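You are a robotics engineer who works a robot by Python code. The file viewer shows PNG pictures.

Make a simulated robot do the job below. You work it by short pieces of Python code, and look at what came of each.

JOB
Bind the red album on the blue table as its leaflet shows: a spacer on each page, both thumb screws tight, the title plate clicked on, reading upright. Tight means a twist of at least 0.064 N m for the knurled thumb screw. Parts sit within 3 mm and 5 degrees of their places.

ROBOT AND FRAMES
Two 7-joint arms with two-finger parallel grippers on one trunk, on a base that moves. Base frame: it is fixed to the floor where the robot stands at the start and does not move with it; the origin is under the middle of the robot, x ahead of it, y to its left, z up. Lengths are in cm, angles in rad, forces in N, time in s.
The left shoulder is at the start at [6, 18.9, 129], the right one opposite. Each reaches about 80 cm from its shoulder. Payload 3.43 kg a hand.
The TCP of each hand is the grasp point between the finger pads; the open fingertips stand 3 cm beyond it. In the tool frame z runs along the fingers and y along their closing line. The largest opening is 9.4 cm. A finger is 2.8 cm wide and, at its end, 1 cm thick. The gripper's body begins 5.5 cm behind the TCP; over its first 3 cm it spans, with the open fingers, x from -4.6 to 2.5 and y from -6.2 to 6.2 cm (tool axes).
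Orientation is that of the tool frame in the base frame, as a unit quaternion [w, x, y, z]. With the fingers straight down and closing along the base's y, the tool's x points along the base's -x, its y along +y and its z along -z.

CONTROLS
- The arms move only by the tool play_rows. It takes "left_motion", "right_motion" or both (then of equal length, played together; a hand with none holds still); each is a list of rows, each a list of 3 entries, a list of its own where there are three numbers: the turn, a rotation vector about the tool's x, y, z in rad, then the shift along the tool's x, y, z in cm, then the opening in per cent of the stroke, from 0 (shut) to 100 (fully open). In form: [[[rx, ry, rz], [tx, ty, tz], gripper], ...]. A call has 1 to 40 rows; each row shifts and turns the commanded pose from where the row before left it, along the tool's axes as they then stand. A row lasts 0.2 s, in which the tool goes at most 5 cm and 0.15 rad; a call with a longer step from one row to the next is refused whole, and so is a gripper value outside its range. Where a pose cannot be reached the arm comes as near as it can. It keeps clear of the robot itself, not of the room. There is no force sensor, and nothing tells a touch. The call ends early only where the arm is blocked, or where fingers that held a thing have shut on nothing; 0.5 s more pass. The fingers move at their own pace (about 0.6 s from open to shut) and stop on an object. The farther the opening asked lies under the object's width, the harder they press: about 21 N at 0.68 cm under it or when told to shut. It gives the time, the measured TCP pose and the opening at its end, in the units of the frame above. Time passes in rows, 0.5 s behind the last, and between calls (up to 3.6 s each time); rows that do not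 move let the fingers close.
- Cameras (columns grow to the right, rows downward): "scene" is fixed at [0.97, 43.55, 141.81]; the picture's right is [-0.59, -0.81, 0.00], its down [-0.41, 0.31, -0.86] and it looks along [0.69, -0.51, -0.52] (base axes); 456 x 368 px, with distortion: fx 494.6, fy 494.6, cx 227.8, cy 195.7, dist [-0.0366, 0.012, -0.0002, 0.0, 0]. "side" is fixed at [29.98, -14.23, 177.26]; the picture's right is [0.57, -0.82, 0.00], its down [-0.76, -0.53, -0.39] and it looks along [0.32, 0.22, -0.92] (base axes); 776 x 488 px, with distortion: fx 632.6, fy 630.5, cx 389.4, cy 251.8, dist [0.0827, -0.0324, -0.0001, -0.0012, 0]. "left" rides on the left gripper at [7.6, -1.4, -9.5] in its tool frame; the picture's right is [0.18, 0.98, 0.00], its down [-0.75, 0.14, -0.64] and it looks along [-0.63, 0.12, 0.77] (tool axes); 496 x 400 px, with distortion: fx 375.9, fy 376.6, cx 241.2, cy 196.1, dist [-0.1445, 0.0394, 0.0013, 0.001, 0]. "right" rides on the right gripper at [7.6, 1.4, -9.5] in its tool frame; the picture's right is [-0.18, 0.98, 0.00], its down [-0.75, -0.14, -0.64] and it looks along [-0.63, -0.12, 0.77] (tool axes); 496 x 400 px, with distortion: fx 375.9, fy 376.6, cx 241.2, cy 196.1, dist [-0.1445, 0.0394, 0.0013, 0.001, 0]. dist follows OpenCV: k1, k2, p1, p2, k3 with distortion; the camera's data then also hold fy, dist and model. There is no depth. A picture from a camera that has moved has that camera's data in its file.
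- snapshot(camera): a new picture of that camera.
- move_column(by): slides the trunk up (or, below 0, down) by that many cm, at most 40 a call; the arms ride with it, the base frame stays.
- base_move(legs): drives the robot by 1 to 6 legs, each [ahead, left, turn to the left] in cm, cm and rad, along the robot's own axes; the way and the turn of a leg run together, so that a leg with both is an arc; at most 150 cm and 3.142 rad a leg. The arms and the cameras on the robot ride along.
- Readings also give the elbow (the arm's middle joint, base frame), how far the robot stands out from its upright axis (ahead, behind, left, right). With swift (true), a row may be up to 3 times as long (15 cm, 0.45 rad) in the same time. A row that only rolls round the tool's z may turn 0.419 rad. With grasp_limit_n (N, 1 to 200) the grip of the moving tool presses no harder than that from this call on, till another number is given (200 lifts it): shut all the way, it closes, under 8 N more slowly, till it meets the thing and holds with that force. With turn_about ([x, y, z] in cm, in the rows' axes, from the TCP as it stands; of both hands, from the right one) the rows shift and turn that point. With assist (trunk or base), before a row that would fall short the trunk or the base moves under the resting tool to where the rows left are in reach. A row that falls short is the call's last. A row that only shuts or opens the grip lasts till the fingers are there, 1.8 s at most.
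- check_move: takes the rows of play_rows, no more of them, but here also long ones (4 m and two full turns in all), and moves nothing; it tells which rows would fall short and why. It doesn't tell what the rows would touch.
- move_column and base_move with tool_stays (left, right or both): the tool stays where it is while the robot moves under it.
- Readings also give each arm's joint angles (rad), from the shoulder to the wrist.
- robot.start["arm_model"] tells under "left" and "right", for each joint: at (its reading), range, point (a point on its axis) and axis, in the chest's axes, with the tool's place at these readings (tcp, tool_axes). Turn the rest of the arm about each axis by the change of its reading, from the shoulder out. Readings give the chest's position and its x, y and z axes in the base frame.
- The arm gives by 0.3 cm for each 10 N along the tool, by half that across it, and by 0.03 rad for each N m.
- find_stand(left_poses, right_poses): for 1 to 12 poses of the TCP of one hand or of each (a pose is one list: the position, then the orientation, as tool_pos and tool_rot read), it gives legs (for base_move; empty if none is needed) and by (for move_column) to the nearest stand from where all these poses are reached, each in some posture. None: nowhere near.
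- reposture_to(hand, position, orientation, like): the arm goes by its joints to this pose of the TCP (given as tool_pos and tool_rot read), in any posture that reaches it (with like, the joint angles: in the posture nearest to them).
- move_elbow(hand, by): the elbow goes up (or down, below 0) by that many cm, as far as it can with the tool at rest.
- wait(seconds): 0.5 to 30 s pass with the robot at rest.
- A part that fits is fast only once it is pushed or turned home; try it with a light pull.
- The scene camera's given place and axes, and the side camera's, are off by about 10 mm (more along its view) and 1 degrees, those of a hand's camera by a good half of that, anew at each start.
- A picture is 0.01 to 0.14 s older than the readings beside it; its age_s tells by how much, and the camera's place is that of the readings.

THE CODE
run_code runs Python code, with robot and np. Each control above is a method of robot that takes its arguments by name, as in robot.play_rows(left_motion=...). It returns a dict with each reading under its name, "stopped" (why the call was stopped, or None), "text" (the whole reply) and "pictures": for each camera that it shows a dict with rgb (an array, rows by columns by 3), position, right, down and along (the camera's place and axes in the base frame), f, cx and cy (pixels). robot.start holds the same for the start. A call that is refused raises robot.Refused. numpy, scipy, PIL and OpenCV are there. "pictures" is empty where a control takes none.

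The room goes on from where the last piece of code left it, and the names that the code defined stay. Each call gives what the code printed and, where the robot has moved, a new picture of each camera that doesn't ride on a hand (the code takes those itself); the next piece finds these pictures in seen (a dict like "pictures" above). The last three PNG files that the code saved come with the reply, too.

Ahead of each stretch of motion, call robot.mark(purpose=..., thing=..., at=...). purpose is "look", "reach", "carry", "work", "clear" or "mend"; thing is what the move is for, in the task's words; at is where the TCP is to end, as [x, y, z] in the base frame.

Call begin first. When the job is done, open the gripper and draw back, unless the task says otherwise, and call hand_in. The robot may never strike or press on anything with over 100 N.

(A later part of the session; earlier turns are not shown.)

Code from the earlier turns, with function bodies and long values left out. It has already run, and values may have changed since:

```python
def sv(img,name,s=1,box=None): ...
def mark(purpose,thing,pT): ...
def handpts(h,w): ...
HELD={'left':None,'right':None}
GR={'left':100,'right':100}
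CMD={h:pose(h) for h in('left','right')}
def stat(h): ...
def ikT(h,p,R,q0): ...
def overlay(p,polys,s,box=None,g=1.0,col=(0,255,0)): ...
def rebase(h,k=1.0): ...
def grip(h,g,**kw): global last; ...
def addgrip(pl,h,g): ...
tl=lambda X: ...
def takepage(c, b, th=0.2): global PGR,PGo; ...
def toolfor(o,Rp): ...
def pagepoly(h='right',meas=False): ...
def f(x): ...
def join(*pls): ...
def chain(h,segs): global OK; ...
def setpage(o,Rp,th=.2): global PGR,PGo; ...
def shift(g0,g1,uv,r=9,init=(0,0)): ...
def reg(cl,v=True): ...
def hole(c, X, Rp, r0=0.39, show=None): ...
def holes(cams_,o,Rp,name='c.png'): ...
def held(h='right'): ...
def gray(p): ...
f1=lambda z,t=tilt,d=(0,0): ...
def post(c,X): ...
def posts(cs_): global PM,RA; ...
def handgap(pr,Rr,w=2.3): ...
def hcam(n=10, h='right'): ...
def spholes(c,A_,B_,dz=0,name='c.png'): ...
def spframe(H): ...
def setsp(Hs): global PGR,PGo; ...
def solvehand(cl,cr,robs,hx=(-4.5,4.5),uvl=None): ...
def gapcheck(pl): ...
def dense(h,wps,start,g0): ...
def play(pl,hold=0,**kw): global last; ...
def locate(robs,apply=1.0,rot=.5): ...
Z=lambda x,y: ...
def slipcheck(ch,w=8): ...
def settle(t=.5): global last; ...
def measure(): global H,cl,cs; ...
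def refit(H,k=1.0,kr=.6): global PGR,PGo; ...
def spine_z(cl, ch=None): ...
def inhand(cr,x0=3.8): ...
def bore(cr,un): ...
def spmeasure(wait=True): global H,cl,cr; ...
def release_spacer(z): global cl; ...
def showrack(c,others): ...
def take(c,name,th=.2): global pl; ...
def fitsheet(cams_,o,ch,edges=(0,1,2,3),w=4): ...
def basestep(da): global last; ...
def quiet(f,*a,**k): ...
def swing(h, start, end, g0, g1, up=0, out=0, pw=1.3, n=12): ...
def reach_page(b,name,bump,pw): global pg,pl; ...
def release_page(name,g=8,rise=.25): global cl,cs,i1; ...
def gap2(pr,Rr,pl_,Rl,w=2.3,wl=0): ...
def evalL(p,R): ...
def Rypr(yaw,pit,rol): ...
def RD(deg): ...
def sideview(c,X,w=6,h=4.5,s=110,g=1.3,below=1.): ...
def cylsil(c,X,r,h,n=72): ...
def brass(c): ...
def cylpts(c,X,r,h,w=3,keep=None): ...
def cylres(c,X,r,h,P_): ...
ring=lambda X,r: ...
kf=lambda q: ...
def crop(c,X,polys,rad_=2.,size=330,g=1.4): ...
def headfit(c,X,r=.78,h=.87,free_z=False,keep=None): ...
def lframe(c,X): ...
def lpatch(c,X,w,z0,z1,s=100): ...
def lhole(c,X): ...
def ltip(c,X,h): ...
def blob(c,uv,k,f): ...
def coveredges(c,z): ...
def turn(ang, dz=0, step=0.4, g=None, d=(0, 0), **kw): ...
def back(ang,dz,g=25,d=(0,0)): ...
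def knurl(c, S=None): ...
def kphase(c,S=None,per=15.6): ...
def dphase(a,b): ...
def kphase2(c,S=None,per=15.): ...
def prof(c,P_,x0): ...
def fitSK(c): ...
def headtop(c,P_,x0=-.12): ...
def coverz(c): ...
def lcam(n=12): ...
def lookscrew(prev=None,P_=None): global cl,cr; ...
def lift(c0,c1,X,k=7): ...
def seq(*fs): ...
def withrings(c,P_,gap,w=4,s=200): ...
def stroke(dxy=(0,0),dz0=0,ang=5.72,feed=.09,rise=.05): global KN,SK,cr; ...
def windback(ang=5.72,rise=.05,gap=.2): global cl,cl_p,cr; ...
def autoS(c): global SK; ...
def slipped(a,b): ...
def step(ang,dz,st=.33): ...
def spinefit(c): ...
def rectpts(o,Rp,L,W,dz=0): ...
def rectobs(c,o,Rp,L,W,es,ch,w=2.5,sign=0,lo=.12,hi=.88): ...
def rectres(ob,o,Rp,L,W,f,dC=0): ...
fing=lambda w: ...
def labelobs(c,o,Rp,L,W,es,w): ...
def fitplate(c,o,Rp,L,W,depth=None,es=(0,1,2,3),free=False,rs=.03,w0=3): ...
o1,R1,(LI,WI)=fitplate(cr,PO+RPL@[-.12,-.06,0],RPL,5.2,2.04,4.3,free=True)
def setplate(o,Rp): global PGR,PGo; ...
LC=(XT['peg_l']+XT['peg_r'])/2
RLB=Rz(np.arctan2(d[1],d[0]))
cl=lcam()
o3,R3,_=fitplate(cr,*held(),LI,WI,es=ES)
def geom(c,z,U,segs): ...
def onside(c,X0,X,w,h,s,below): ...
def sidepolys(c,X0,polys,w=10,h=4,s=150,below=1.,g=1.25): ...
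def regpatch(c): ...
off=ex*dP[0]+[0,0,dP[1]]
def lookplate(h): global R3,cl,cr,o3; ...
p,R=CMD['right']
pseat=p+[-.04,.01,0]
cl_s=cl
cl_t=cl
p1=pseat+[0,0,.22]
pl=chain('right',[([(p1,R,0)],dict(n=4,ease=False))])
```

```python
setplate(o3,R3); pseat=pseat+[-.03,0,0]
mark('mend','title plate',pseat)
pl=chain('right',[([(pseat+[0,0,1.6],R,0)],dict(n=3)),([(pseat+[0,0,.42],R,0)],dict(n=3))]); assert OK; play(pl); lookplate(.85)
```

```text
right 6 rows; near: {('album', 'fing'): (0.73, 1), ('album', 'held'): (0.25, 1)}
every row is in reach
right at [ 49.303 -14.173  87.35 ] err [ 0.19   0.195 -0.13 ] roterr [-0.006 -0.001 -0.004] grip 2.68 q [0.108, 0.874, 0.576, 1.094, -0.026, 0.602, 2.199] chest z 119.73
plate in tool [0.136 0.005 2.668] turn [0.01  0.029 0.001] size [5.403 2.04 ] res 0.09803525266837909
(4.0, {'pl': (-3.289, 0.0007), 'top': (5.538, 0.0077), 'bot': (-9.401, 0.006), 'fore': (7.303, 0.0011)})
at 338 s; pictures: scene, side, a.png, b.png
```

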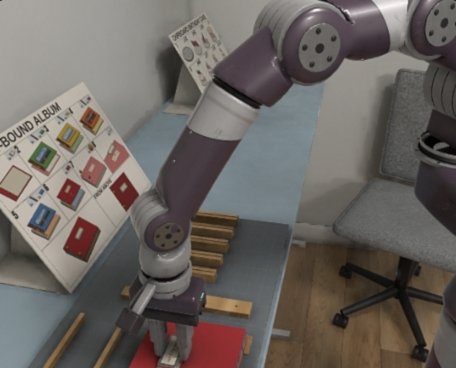

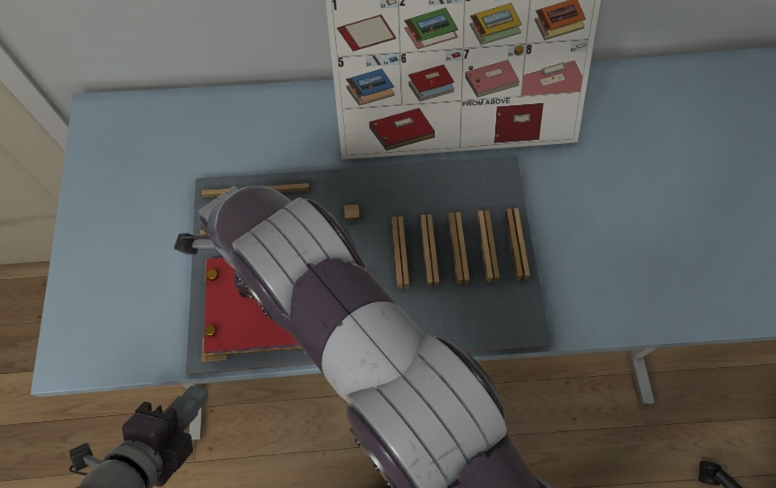

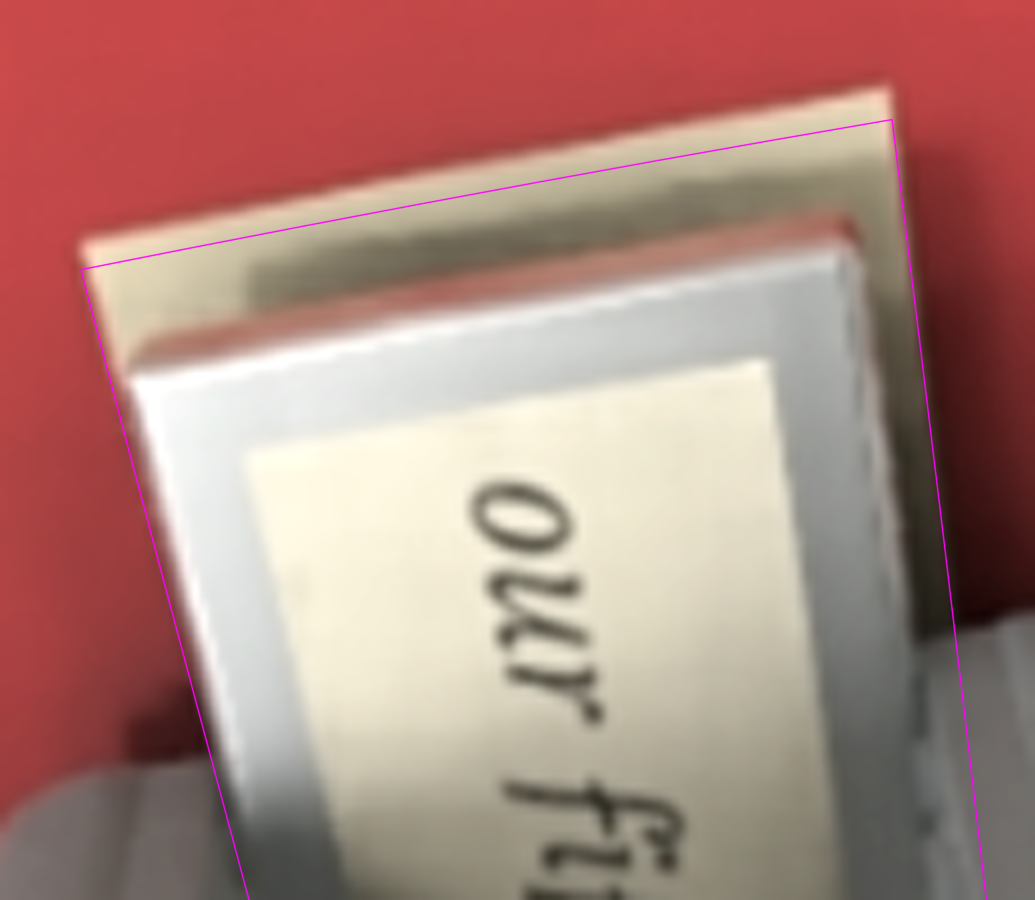

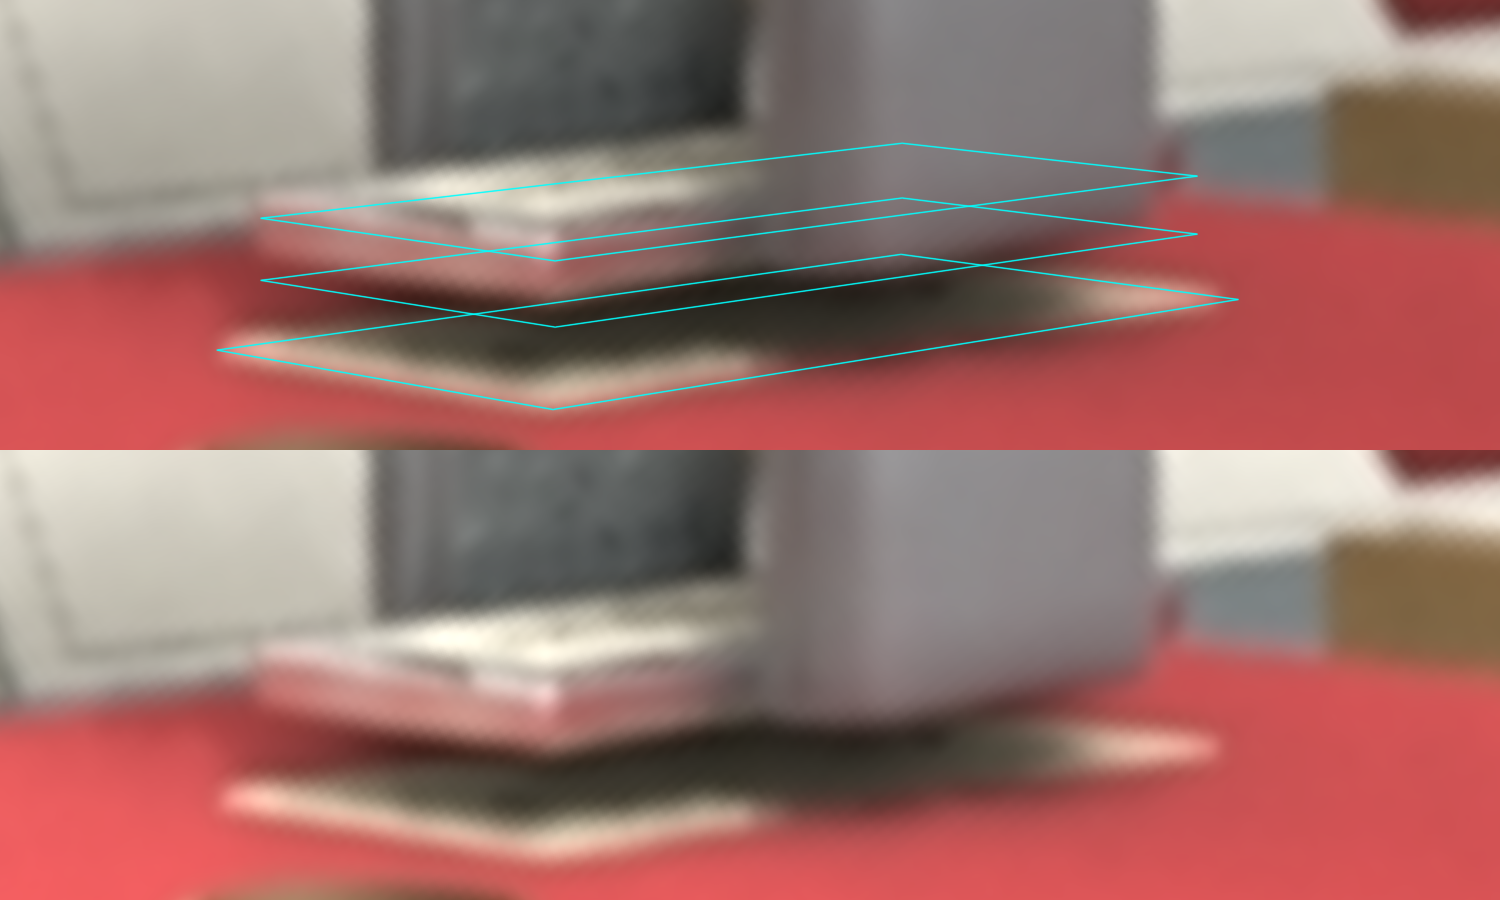

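```python
p1=pseat+[-.03,.01,-.08]
pl=chain('right',[([(p1,R,0)],dict(n=4,ease=False))]); assert OK; play(pl); lookplate(.33); dz=(o3-p1)@R[:,2]; assert dz>2.6
HELD['right']=None; grip('right',36); cl_u=lcam(); cr_u=hcam()
pl=chain('right',[([(p1+[0,.13,.75],R,36)],dict(n=2))]); assert OK; play(pl)
cr=hcam(); cl=lcam(); o4,R4,_=fitplate(cr,o3,R3,LI,WI); cl_v=cl; cr_v=cr
sv(overlay(cr,[rectpts(o4-[0,0,.33],R4,6.4,3.2)],5,(160,20,350,220),1.1,(255,0,255)),'a.png')
sv(np.vstack([sidepolys(cl,LC,[rectpts(LC+off,RLB,6.4,3.2),rectpts(LC+off+[0,0,.33],RLB,6.0,2.8)],h=3),sideview(cl,LC,10,3,150,1.4,1.)]),'b.png')
```

```text
right 4 rows; near: {('album', 'fing'): (0.24, 4), ('album', 'held'): (-0.23, 4), ('table', 'held'): (2.44, 4)}
every row is in reach
right at [ 49.31  -14.308  86.86 ] err [ 0.226  0.051 -0.12 ] roterr [-0.005  0.    -0.004] grip 2.68 q [0.108, 0.885, 0.578, 1.089, -0.026, 0.595, 2.199] chest z 119.73
plate in tool [0.138 0.005 2.664] turn [0.008 0.03  0.001] size [5.403 2.04 ] res 0.10037435946223651
(4.0, {'pl': (-3.286, 0.0226), 'top': (5.538, 0.0064), 'bot': (-9.402, 0.0051), 'fore': (7.302, 0.0011)})
None
right at [ 49.282 -14.246  86.89 ] err [ 0.199  0.112 -0.09 ] roterr [-0.003 -0.008 -0.002] grip 3.39 q [0.106, 0.878, 0.585, 1.096, -0.031, 0.581, 2.204] chest z 119.73
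right 2 rows; near: {('album', 'fing'): (0.43, 1)}
every row is in reach
right at [ 49.277 -14.048  87.79 ] err [0.193 0.18  0.06 ] roterr [-0.004 -0.011 -0.002] grip 3.39 q [0.103, 0.857, 0.581, 1.107, -0.031, 0.592, 2.206] chest z 119.73
plate in tool [-0.009  0.022  3.466] turn [ 0.013  0.041 -0.005] size [5.403 2.04 ] res 0.18462952794606186
at 340 s; pictures: scene, side, a.png, b.png
```

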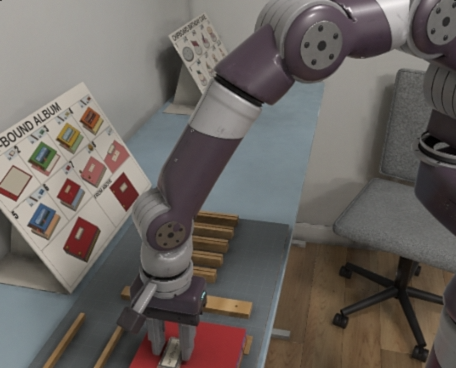

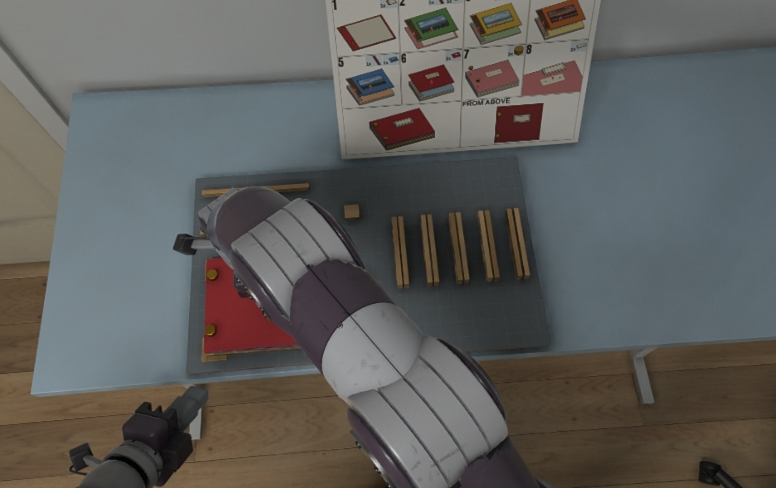

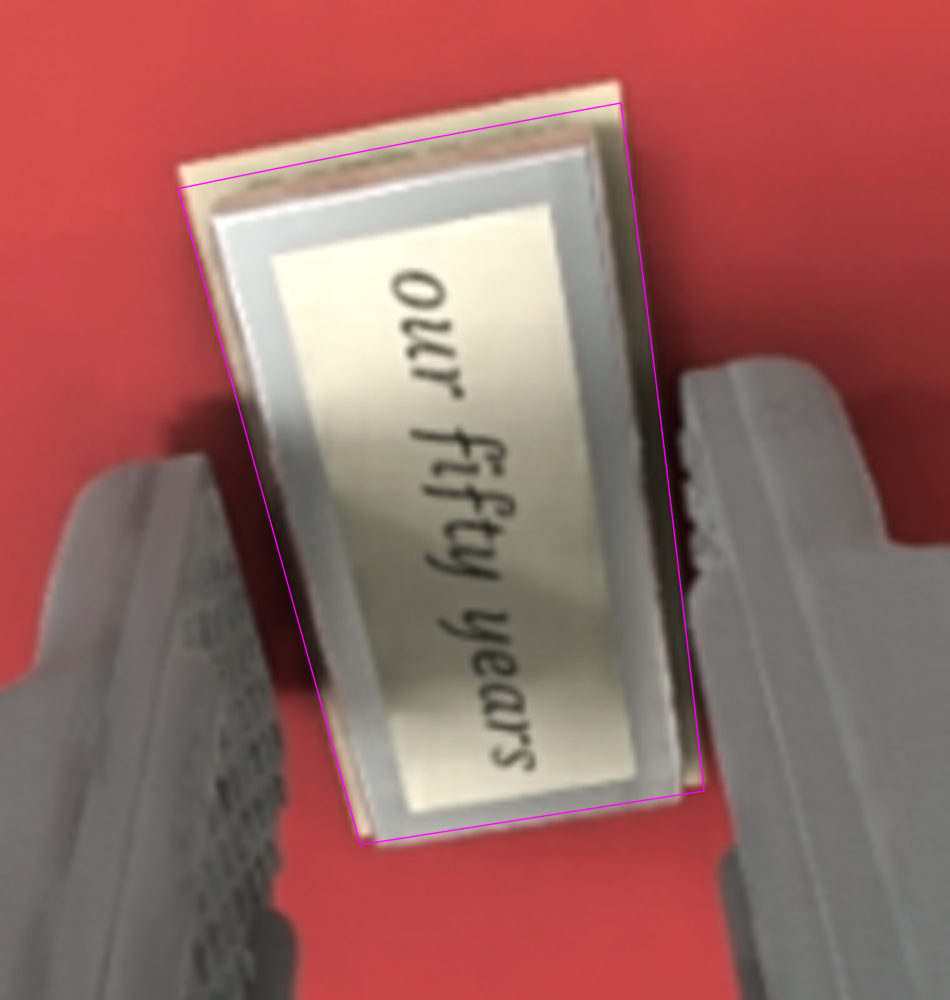

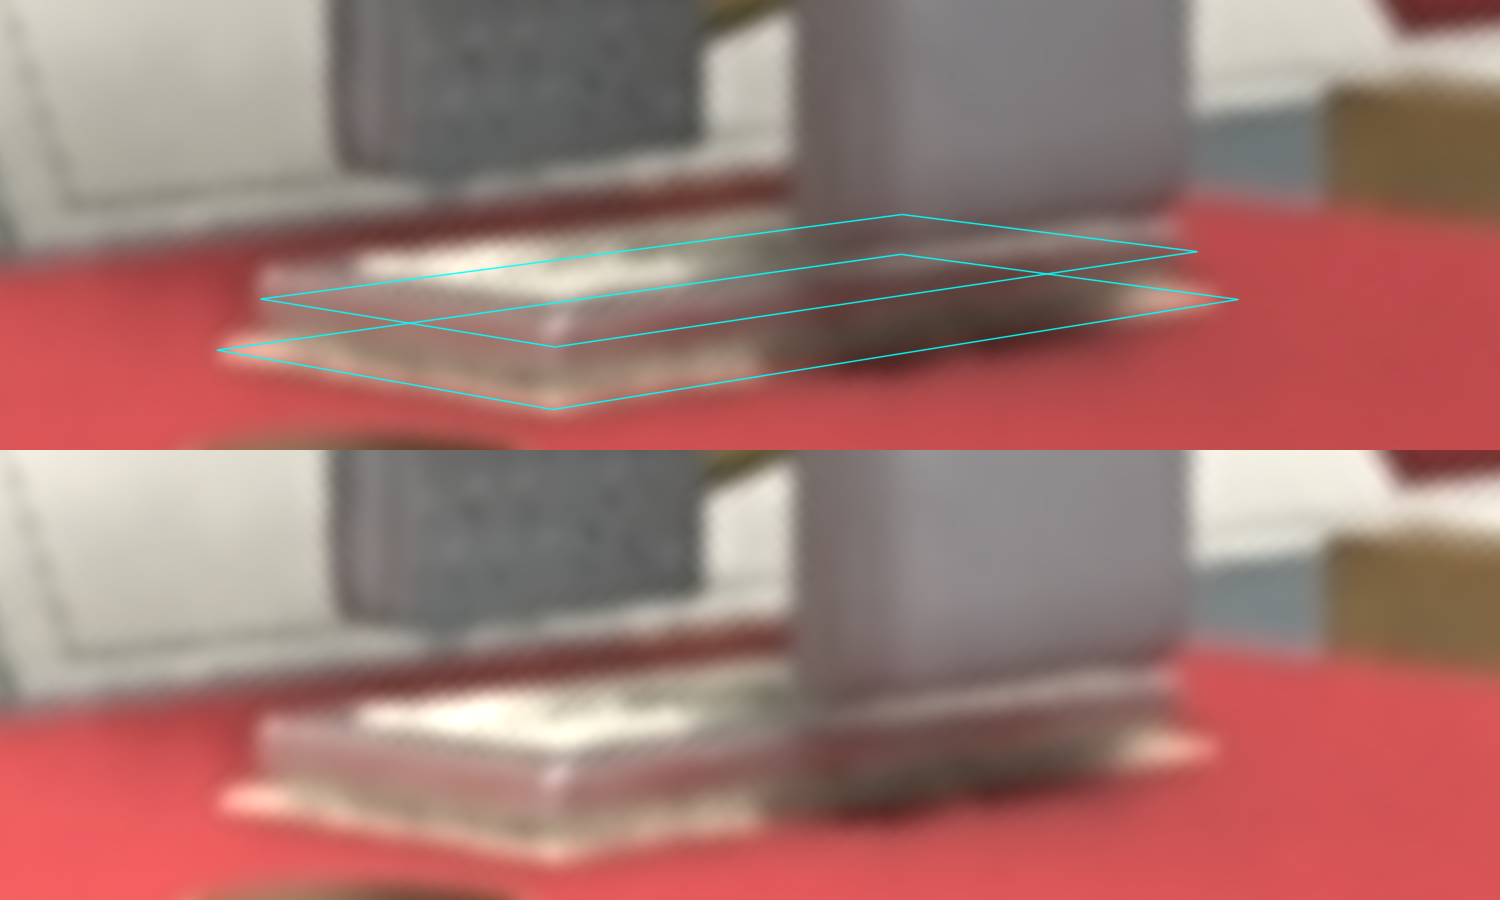

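```python
p,R=CMD['right']; ptop=p.copy(); p1=p+[-.02,0,-1.4]
mark('work','title plate',p1); grip('right',0)
pl=chain('right',[([(p1,R,0)],dict(n=7,ease=False))]); assert OK; play(pl)
cl=lcam(); cl_w=cl
def showp(*cs_): sv(np.vstack([sidepolys(c,LC,[rectpts(LC+off+[0,0,.33],RLB,6.0,2.8)[[2,3,4]]],h=2.2,below=1.,g=1.4) for c in cs_]),'b.png')
showp(cl_v,cl_t,cl); sv(hcam()['rgb'],'a.png',2)
```

```text
None
right at [ 49.143 -14.275  87.7  ] err [ 0.06  -0.046 -0.03 ] roterr [-0.003 -0.008 -0.002] grip 0.0 q [0.103, 0.855, 0.583, 1.11, -0.031, 0.592, 2.206] chest z 119.73
right 7 rows; near: {('album', 'fing'): (-0.41, 7), ('table', 'fing'): (2.26, 7)}
every row is in reach
right at [ 49.188 -14.156  87.24 ] err [0.125 0.072 0.91 ] roterr [ 0.004 -0.009 -0.002] grip 0.0 q [0.106, 0.887, 0.576, 1.086, -0.021, 0.59, 2.194] chest z 119.78
at 342 s; pictures: scene, side, b.png, a.png
```

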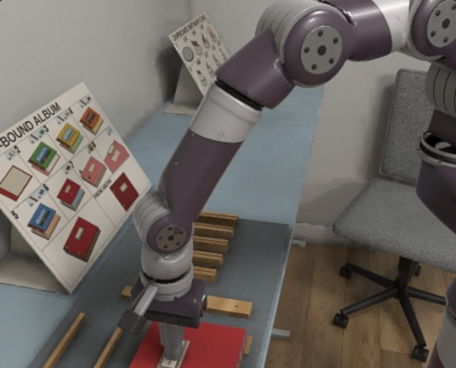

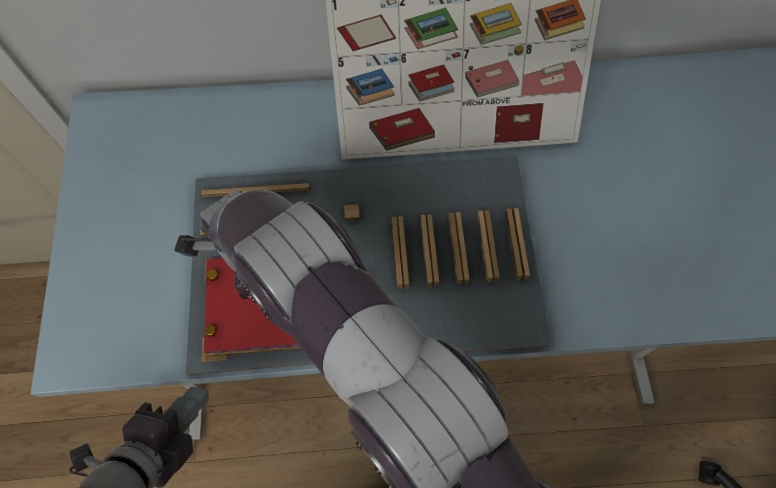

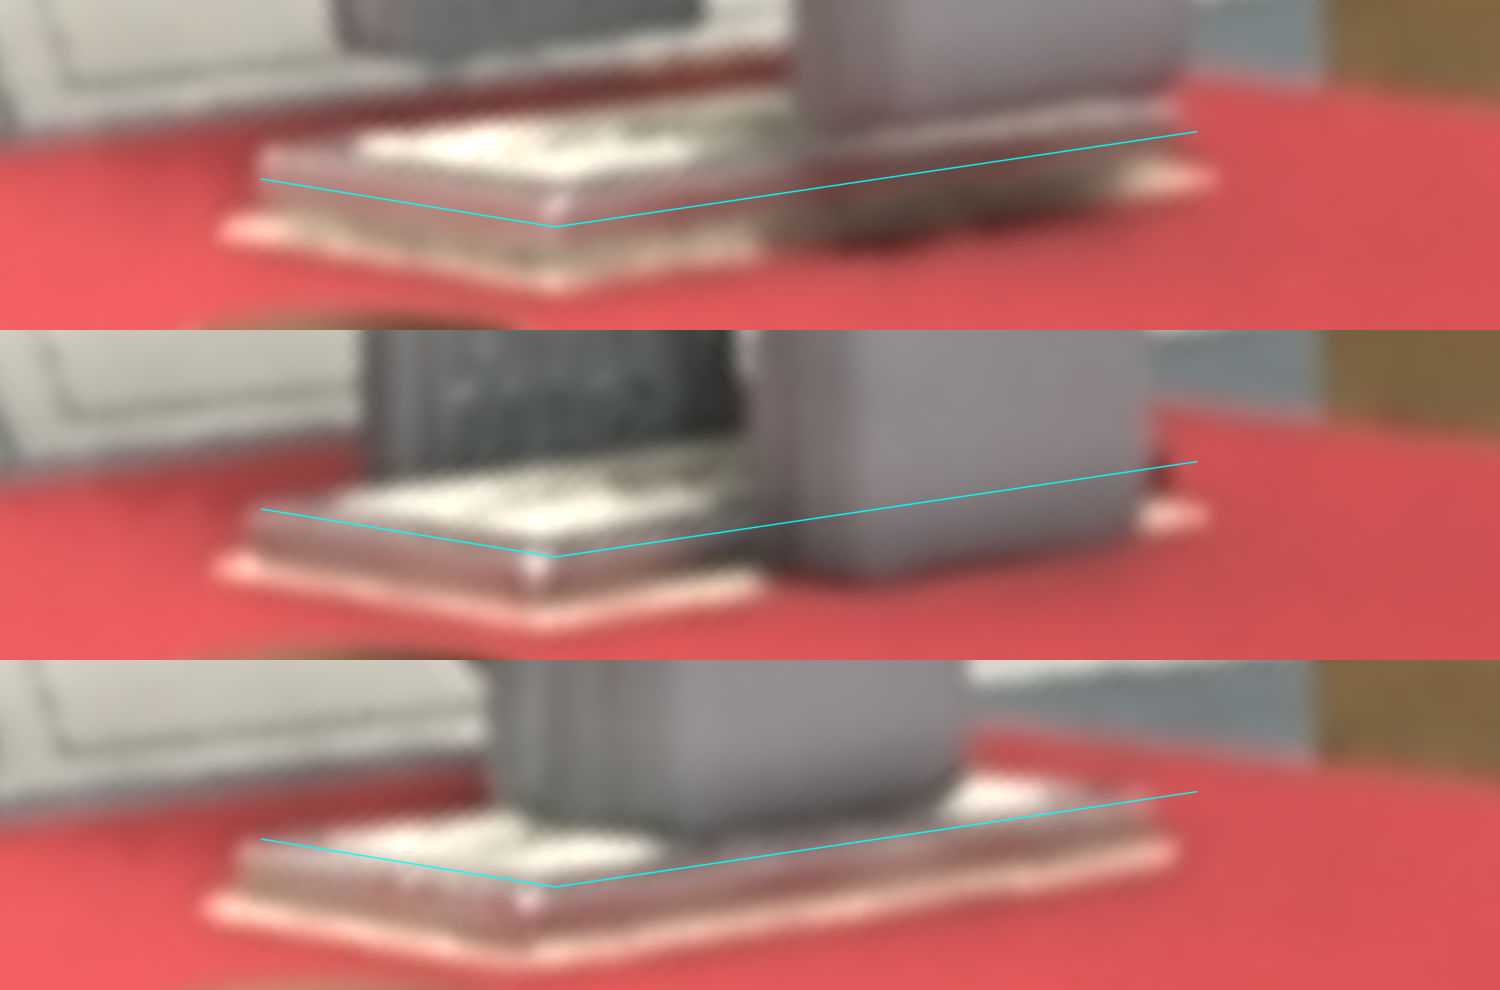

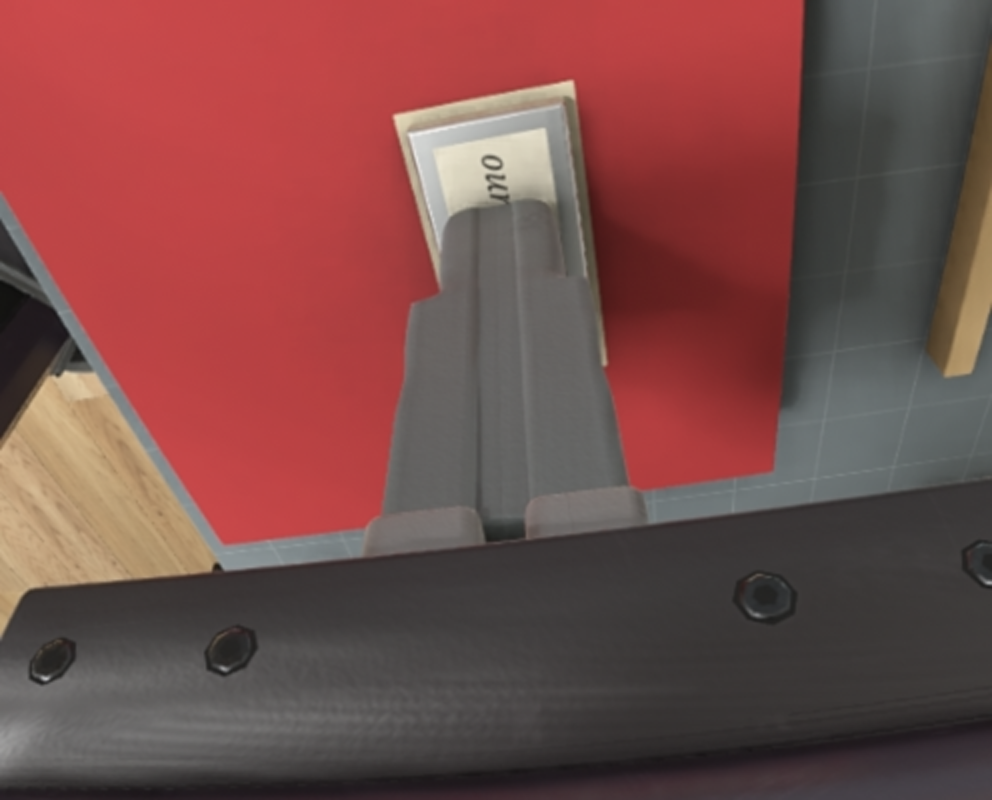

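```python
p1=ptop+[-.02,0,-.1]
pl=chain('right',[([(p1,R,0)],dict(n=3,ease=False))]); assert OK; play(addgrip(pl,'right',36))
cl=lcam(); cl_x=cl; cr=hcam(); cr_x=cr; o4,R4,_=fitplate(cr,o4-[0,0,.13],R4,LI,WI); showp(cl_v,cl_w,cl)
sv(overlay(cr,[rectpts(o4-[0,0,.33],R4,6.4,3.2)],5,(160,20,350,220),1.1,(255,0,255)),'a.png')
```

```text
right 3 rows; near: {('table', 'fing'): (2.48, 1), ('album', 'fing'): (-0.19, 1)}
every row is in reach
right at [ 49.191 -14.184  87.59 ] err [ 0.128  0.044 -0.04 ] roterr [-0.002 -0.005 -0.002] grip 3.42 q [0.106, 0.866, 0.578, 1.101, -0.023, 0.599, 2.197] chest z 119.77
plate in tool [-0.063  0.073  3.519] turn [ 0.012  0.042 -0.005] size [5.403 2.04 ] res 0.18484348021934602
at 344 s; pictures: scene, side, b.png, a.png
```

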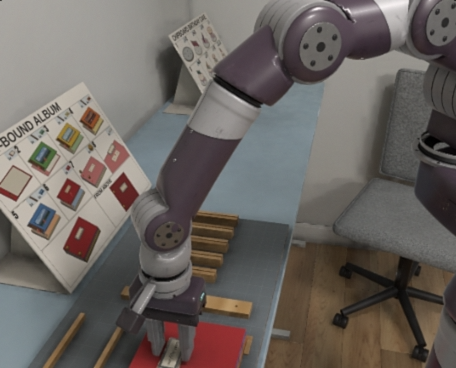

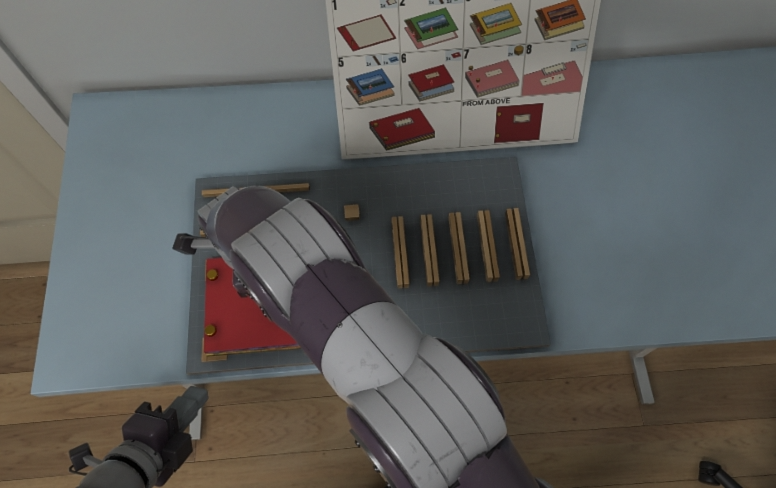

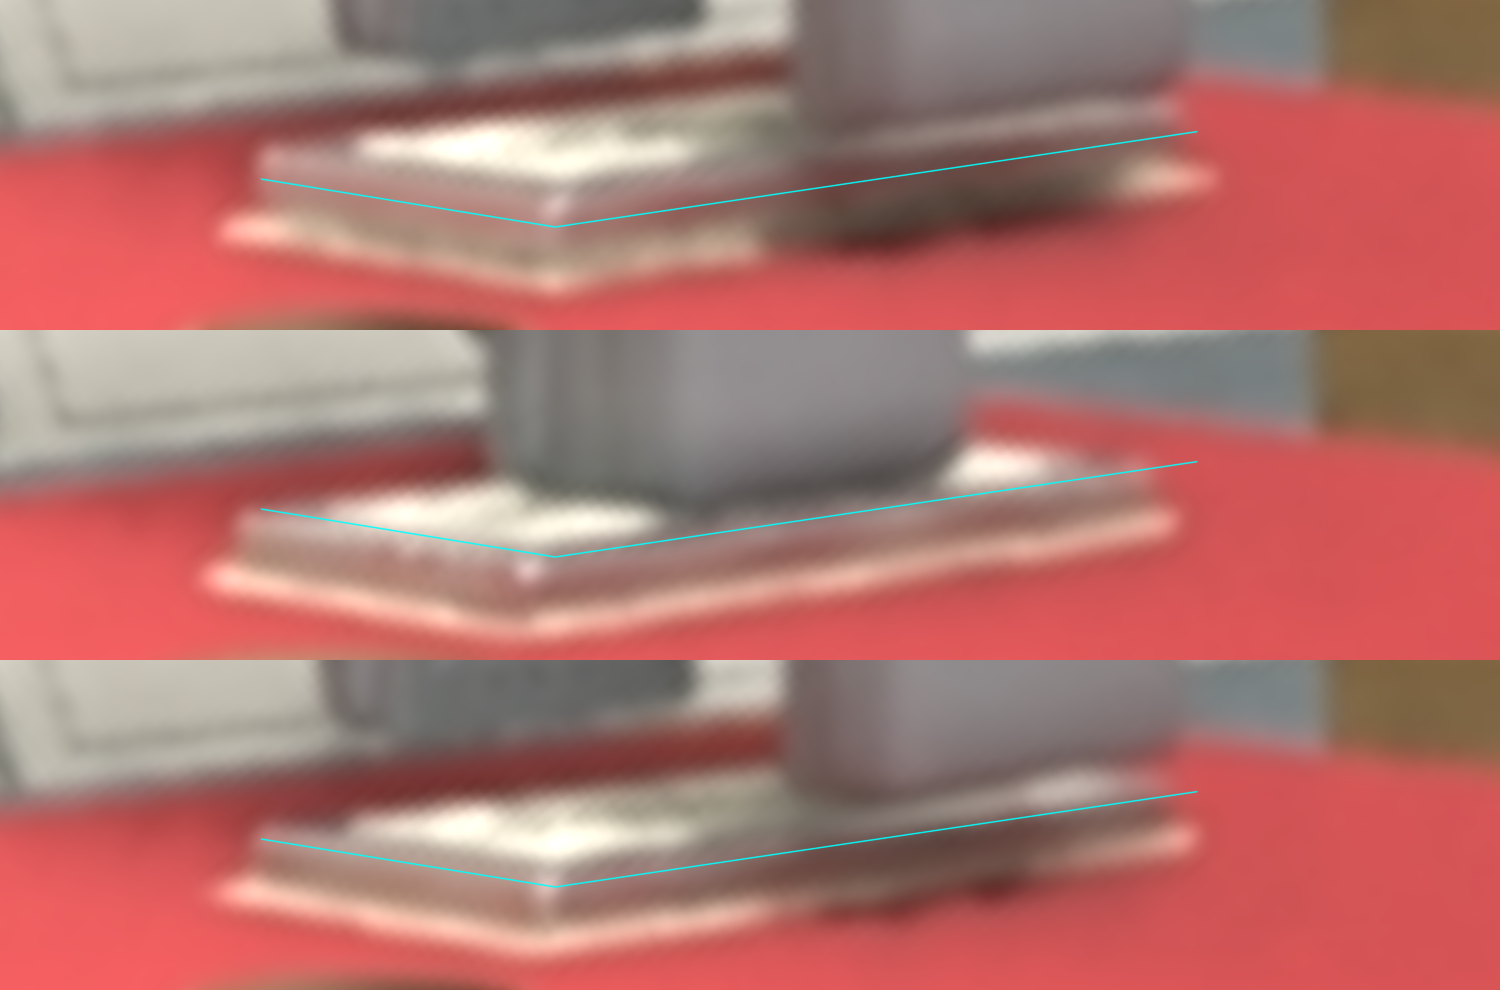

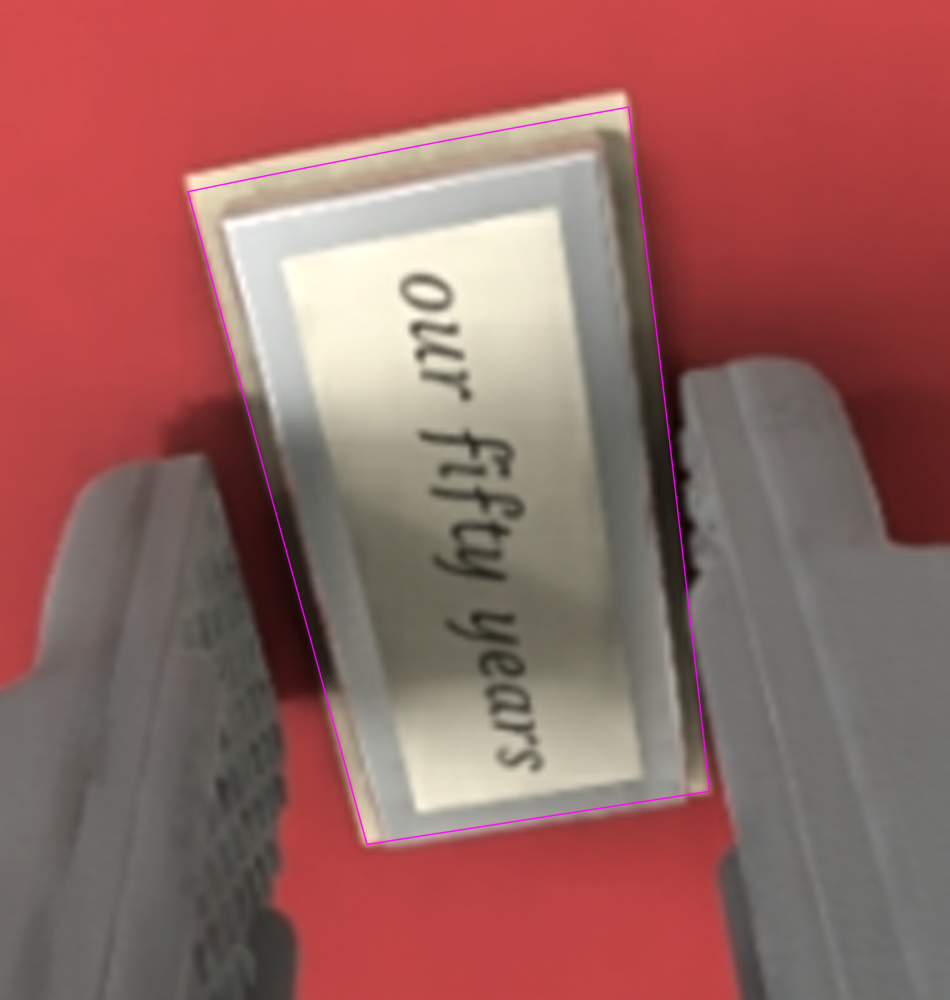

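```python
print(CMD['right'], GR)
stat('right'); stat('left')
cl_y=lcam(); cr_y=hcam()
showp(cl_v,cl_x,cl_y)
sv(cr_y['rgb'],'a.png',2)
```

```text
(array([ 49.063, -14.228,  87.63 ]), array([[ 0.   ,  1.   ,  0.001],
       [ 1.   , -0.   , -0.011],
       [-0.011,  0.001, -1.   ]])) {'left': 0.0, 'right': 36}
right at [ 49.191 -14.184  87.59 ] err [ 0.128  0.044 -0.04 ] roterr [-0.002 -0.005 -0.002] grip 3.42 q [0.106, 0.866, 0.578, 1.101, -0.023, 0.599, 2.197] chest z 119.77
left at [31.86  -2.661 84.67 ] err [ 0.06  -0.161 -0.03 ] roterr [-0.001  0.002 -0.002] grip 0.0 q [-0.23, 1.056, 0.501, 1.52, 2.164, 0.871, 1.829] chest z 119.77
at 344 s; pictures: b.png, a.png
```

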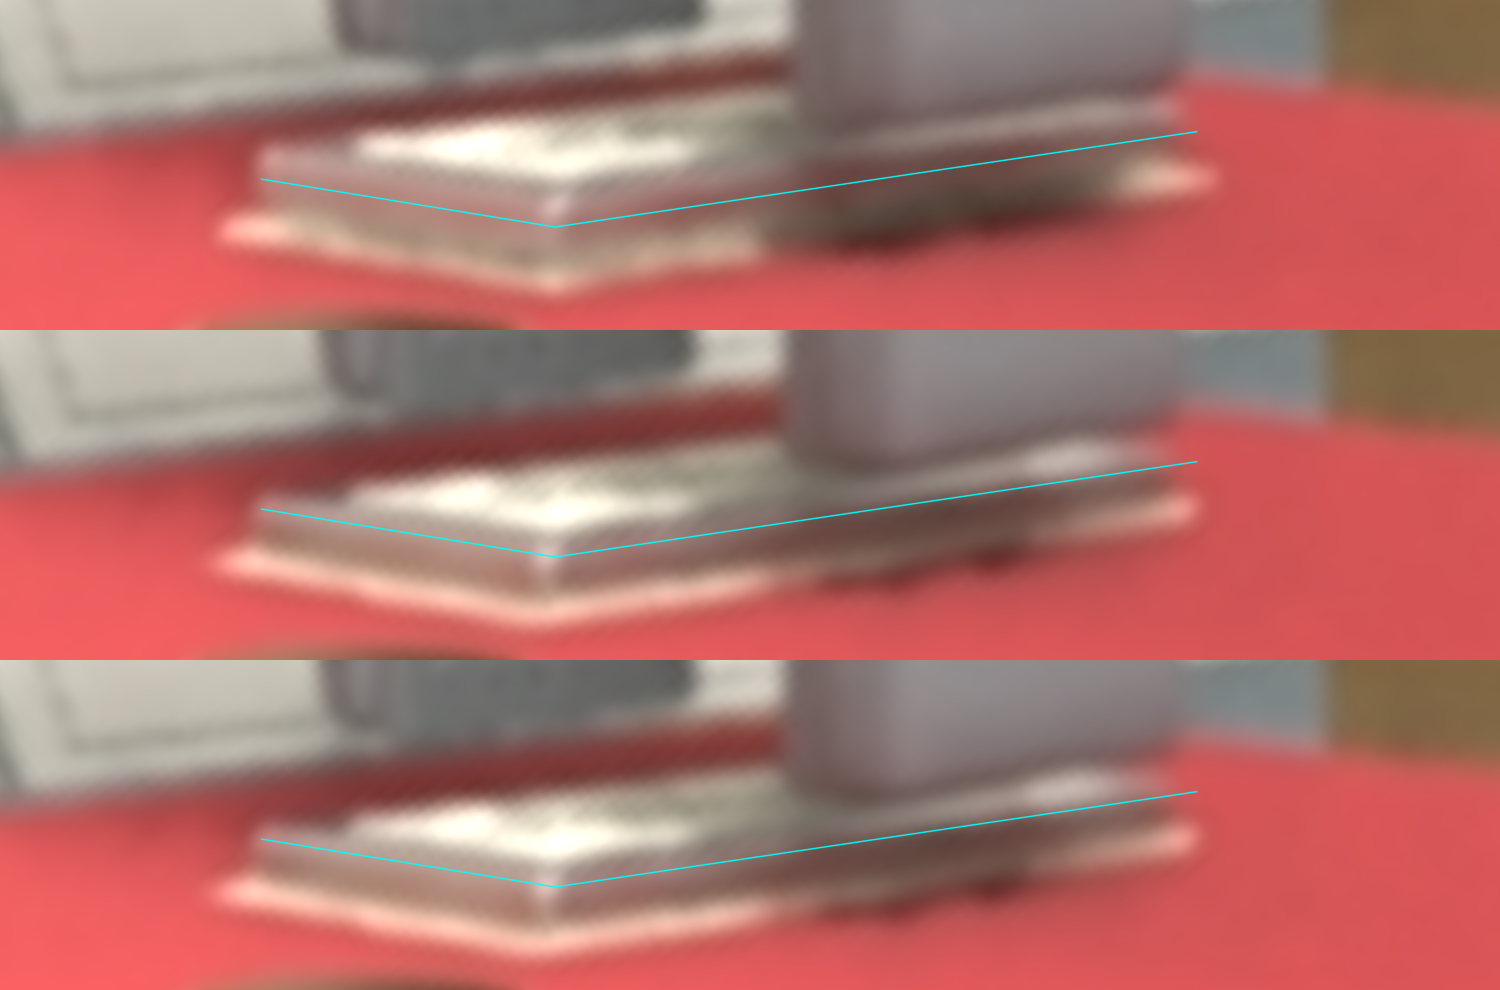

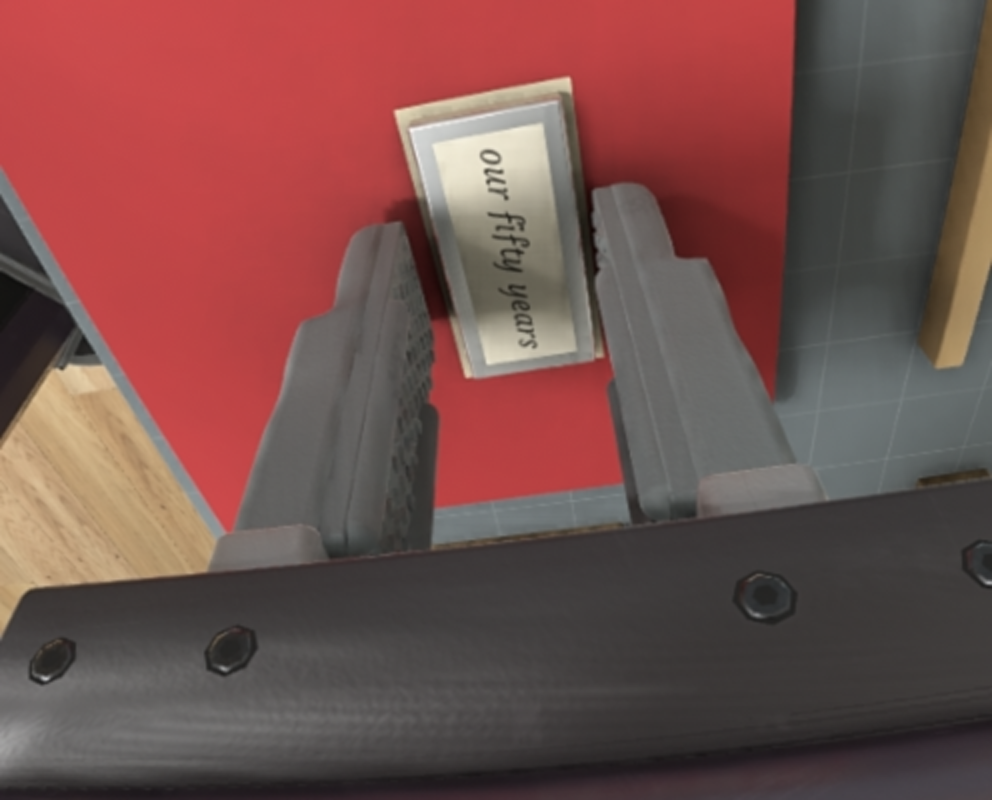

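```python
p0,R=CMD['right']
pg=p0+np.array([0.05,-0.04,-0.75])
mark('reach','title plate',pg)
pl=chain('right',[([(pg,R,36)],dict(n=3))])
if OK:
    addgrip(pl,'right',0)
    play(pl,grasp_limit_n=2)
    cl_z=lcam(); cr_z=hcam()
    showp(cl_v,cl_y,cl_z)
    sv(cr_z['rgb'],'a.png',2)
```

```text
right 3 rows; near: {('album', 'fing'): (0.14, 3)}
every row is in reach
right at [ 49.229 -14.216  86.75 ] err [ 0.116  0.052 -0.13 ] roterr [-0.004 -0.002 -0.002] grip 2.78 q [0.108, 0.887, 0.576, 1.089, -0.023, 0.593, 2.194] chest z 119.78
at 345 s; pictures: scene, side, b.png, a.png
```

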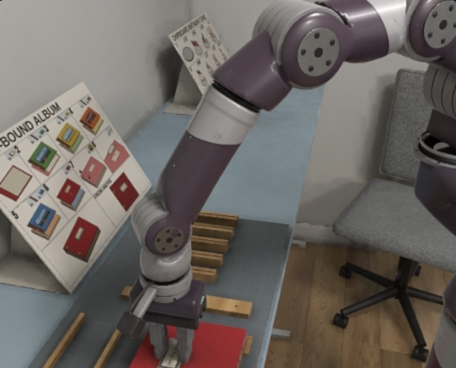

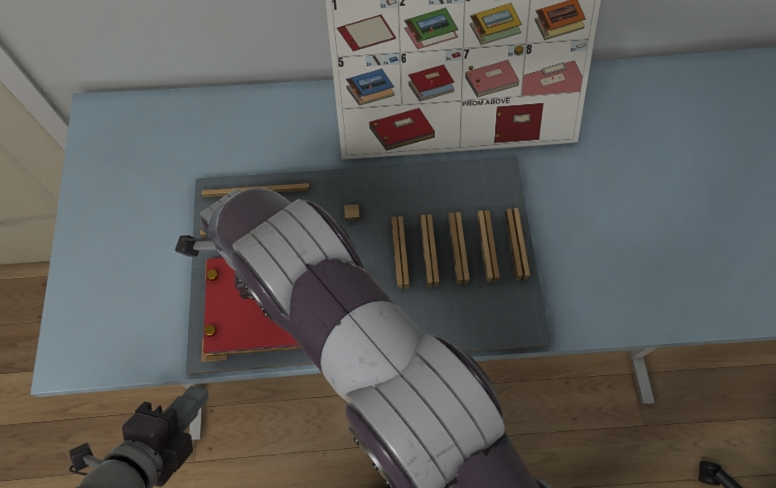

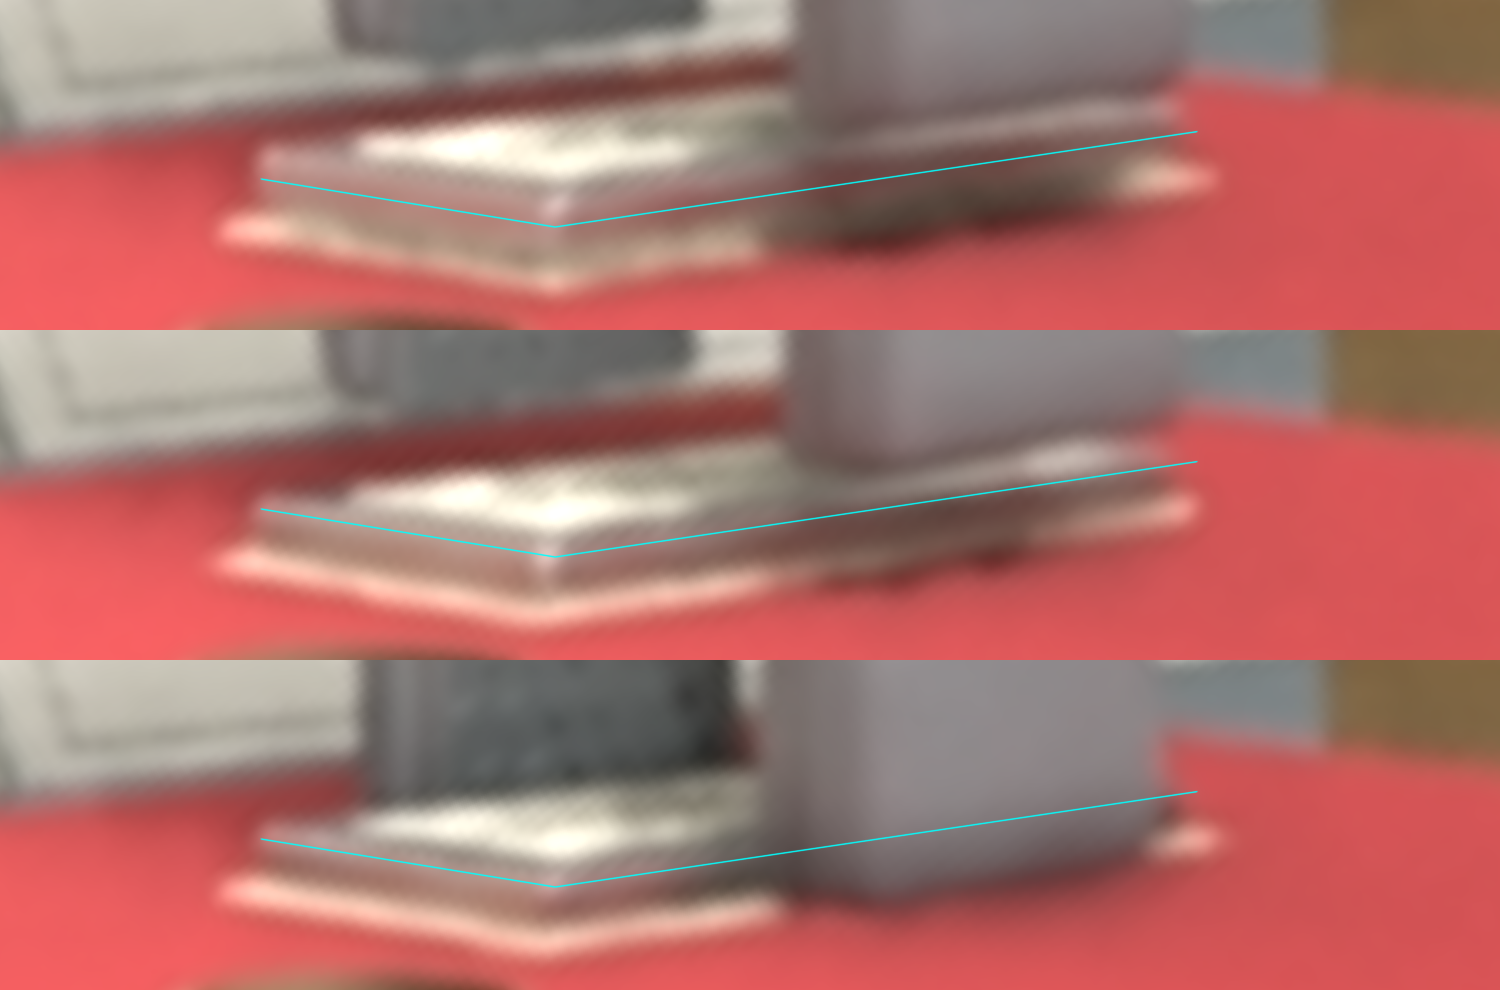

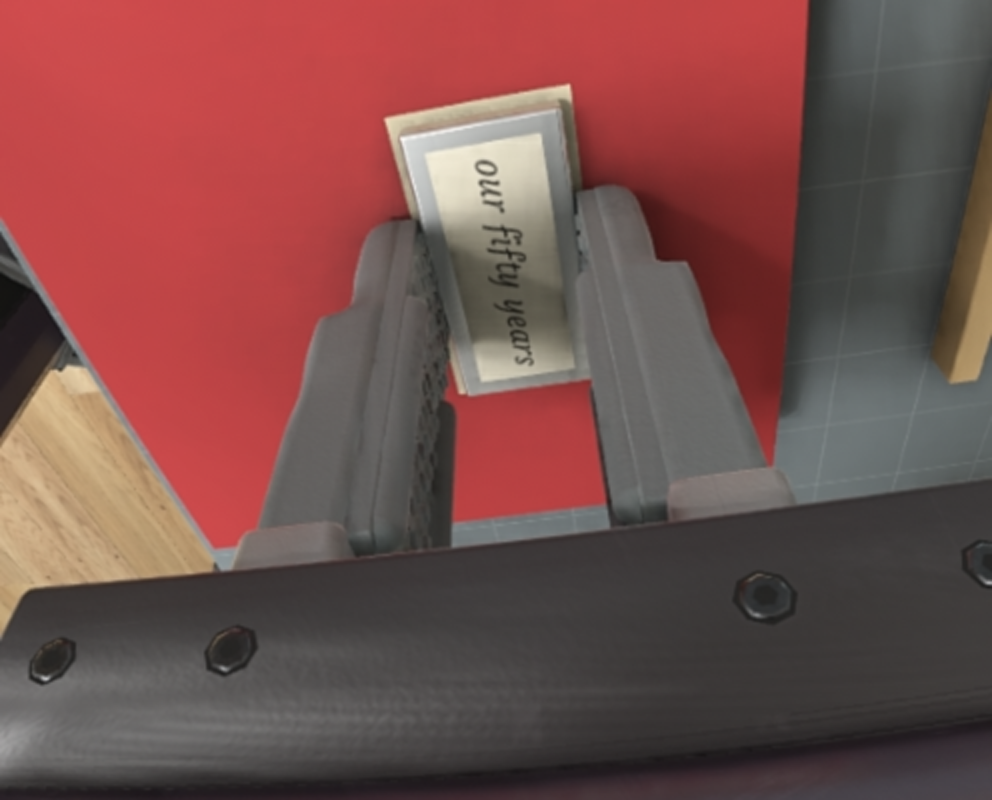

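```python
pu=pg+np.array([0,0,0.4])
mark('work','title plate',pu)
pl=chain('right',[([(pu,R,0)],dict(n=4))])
if OK:
    try:
        play(pl)
    except RuntimeError as e:
        print(e)
    cl_z2=lcam(); cr_z2=hcam()
    showp(cl_y,cl_z,cl_z2)
    sv(cr_z2['rgb'],'a.png',2)
```

```text
right 4 rows; near: {('album', 'fing'): (0.18, 1)}
every row is in reach
right at [ 49.249 -14.193  87.17 ] err [ 0.135  0.075 -0.11 ] roterr [-0.004 -0.002 -0.002] grip 2.78 q [0.108, 0.88, 0.576, 1.093, -0.023, 0.597, 2.196] chest z 119.78
at 346 s; pictures: scene, side, b.png, a.png
```

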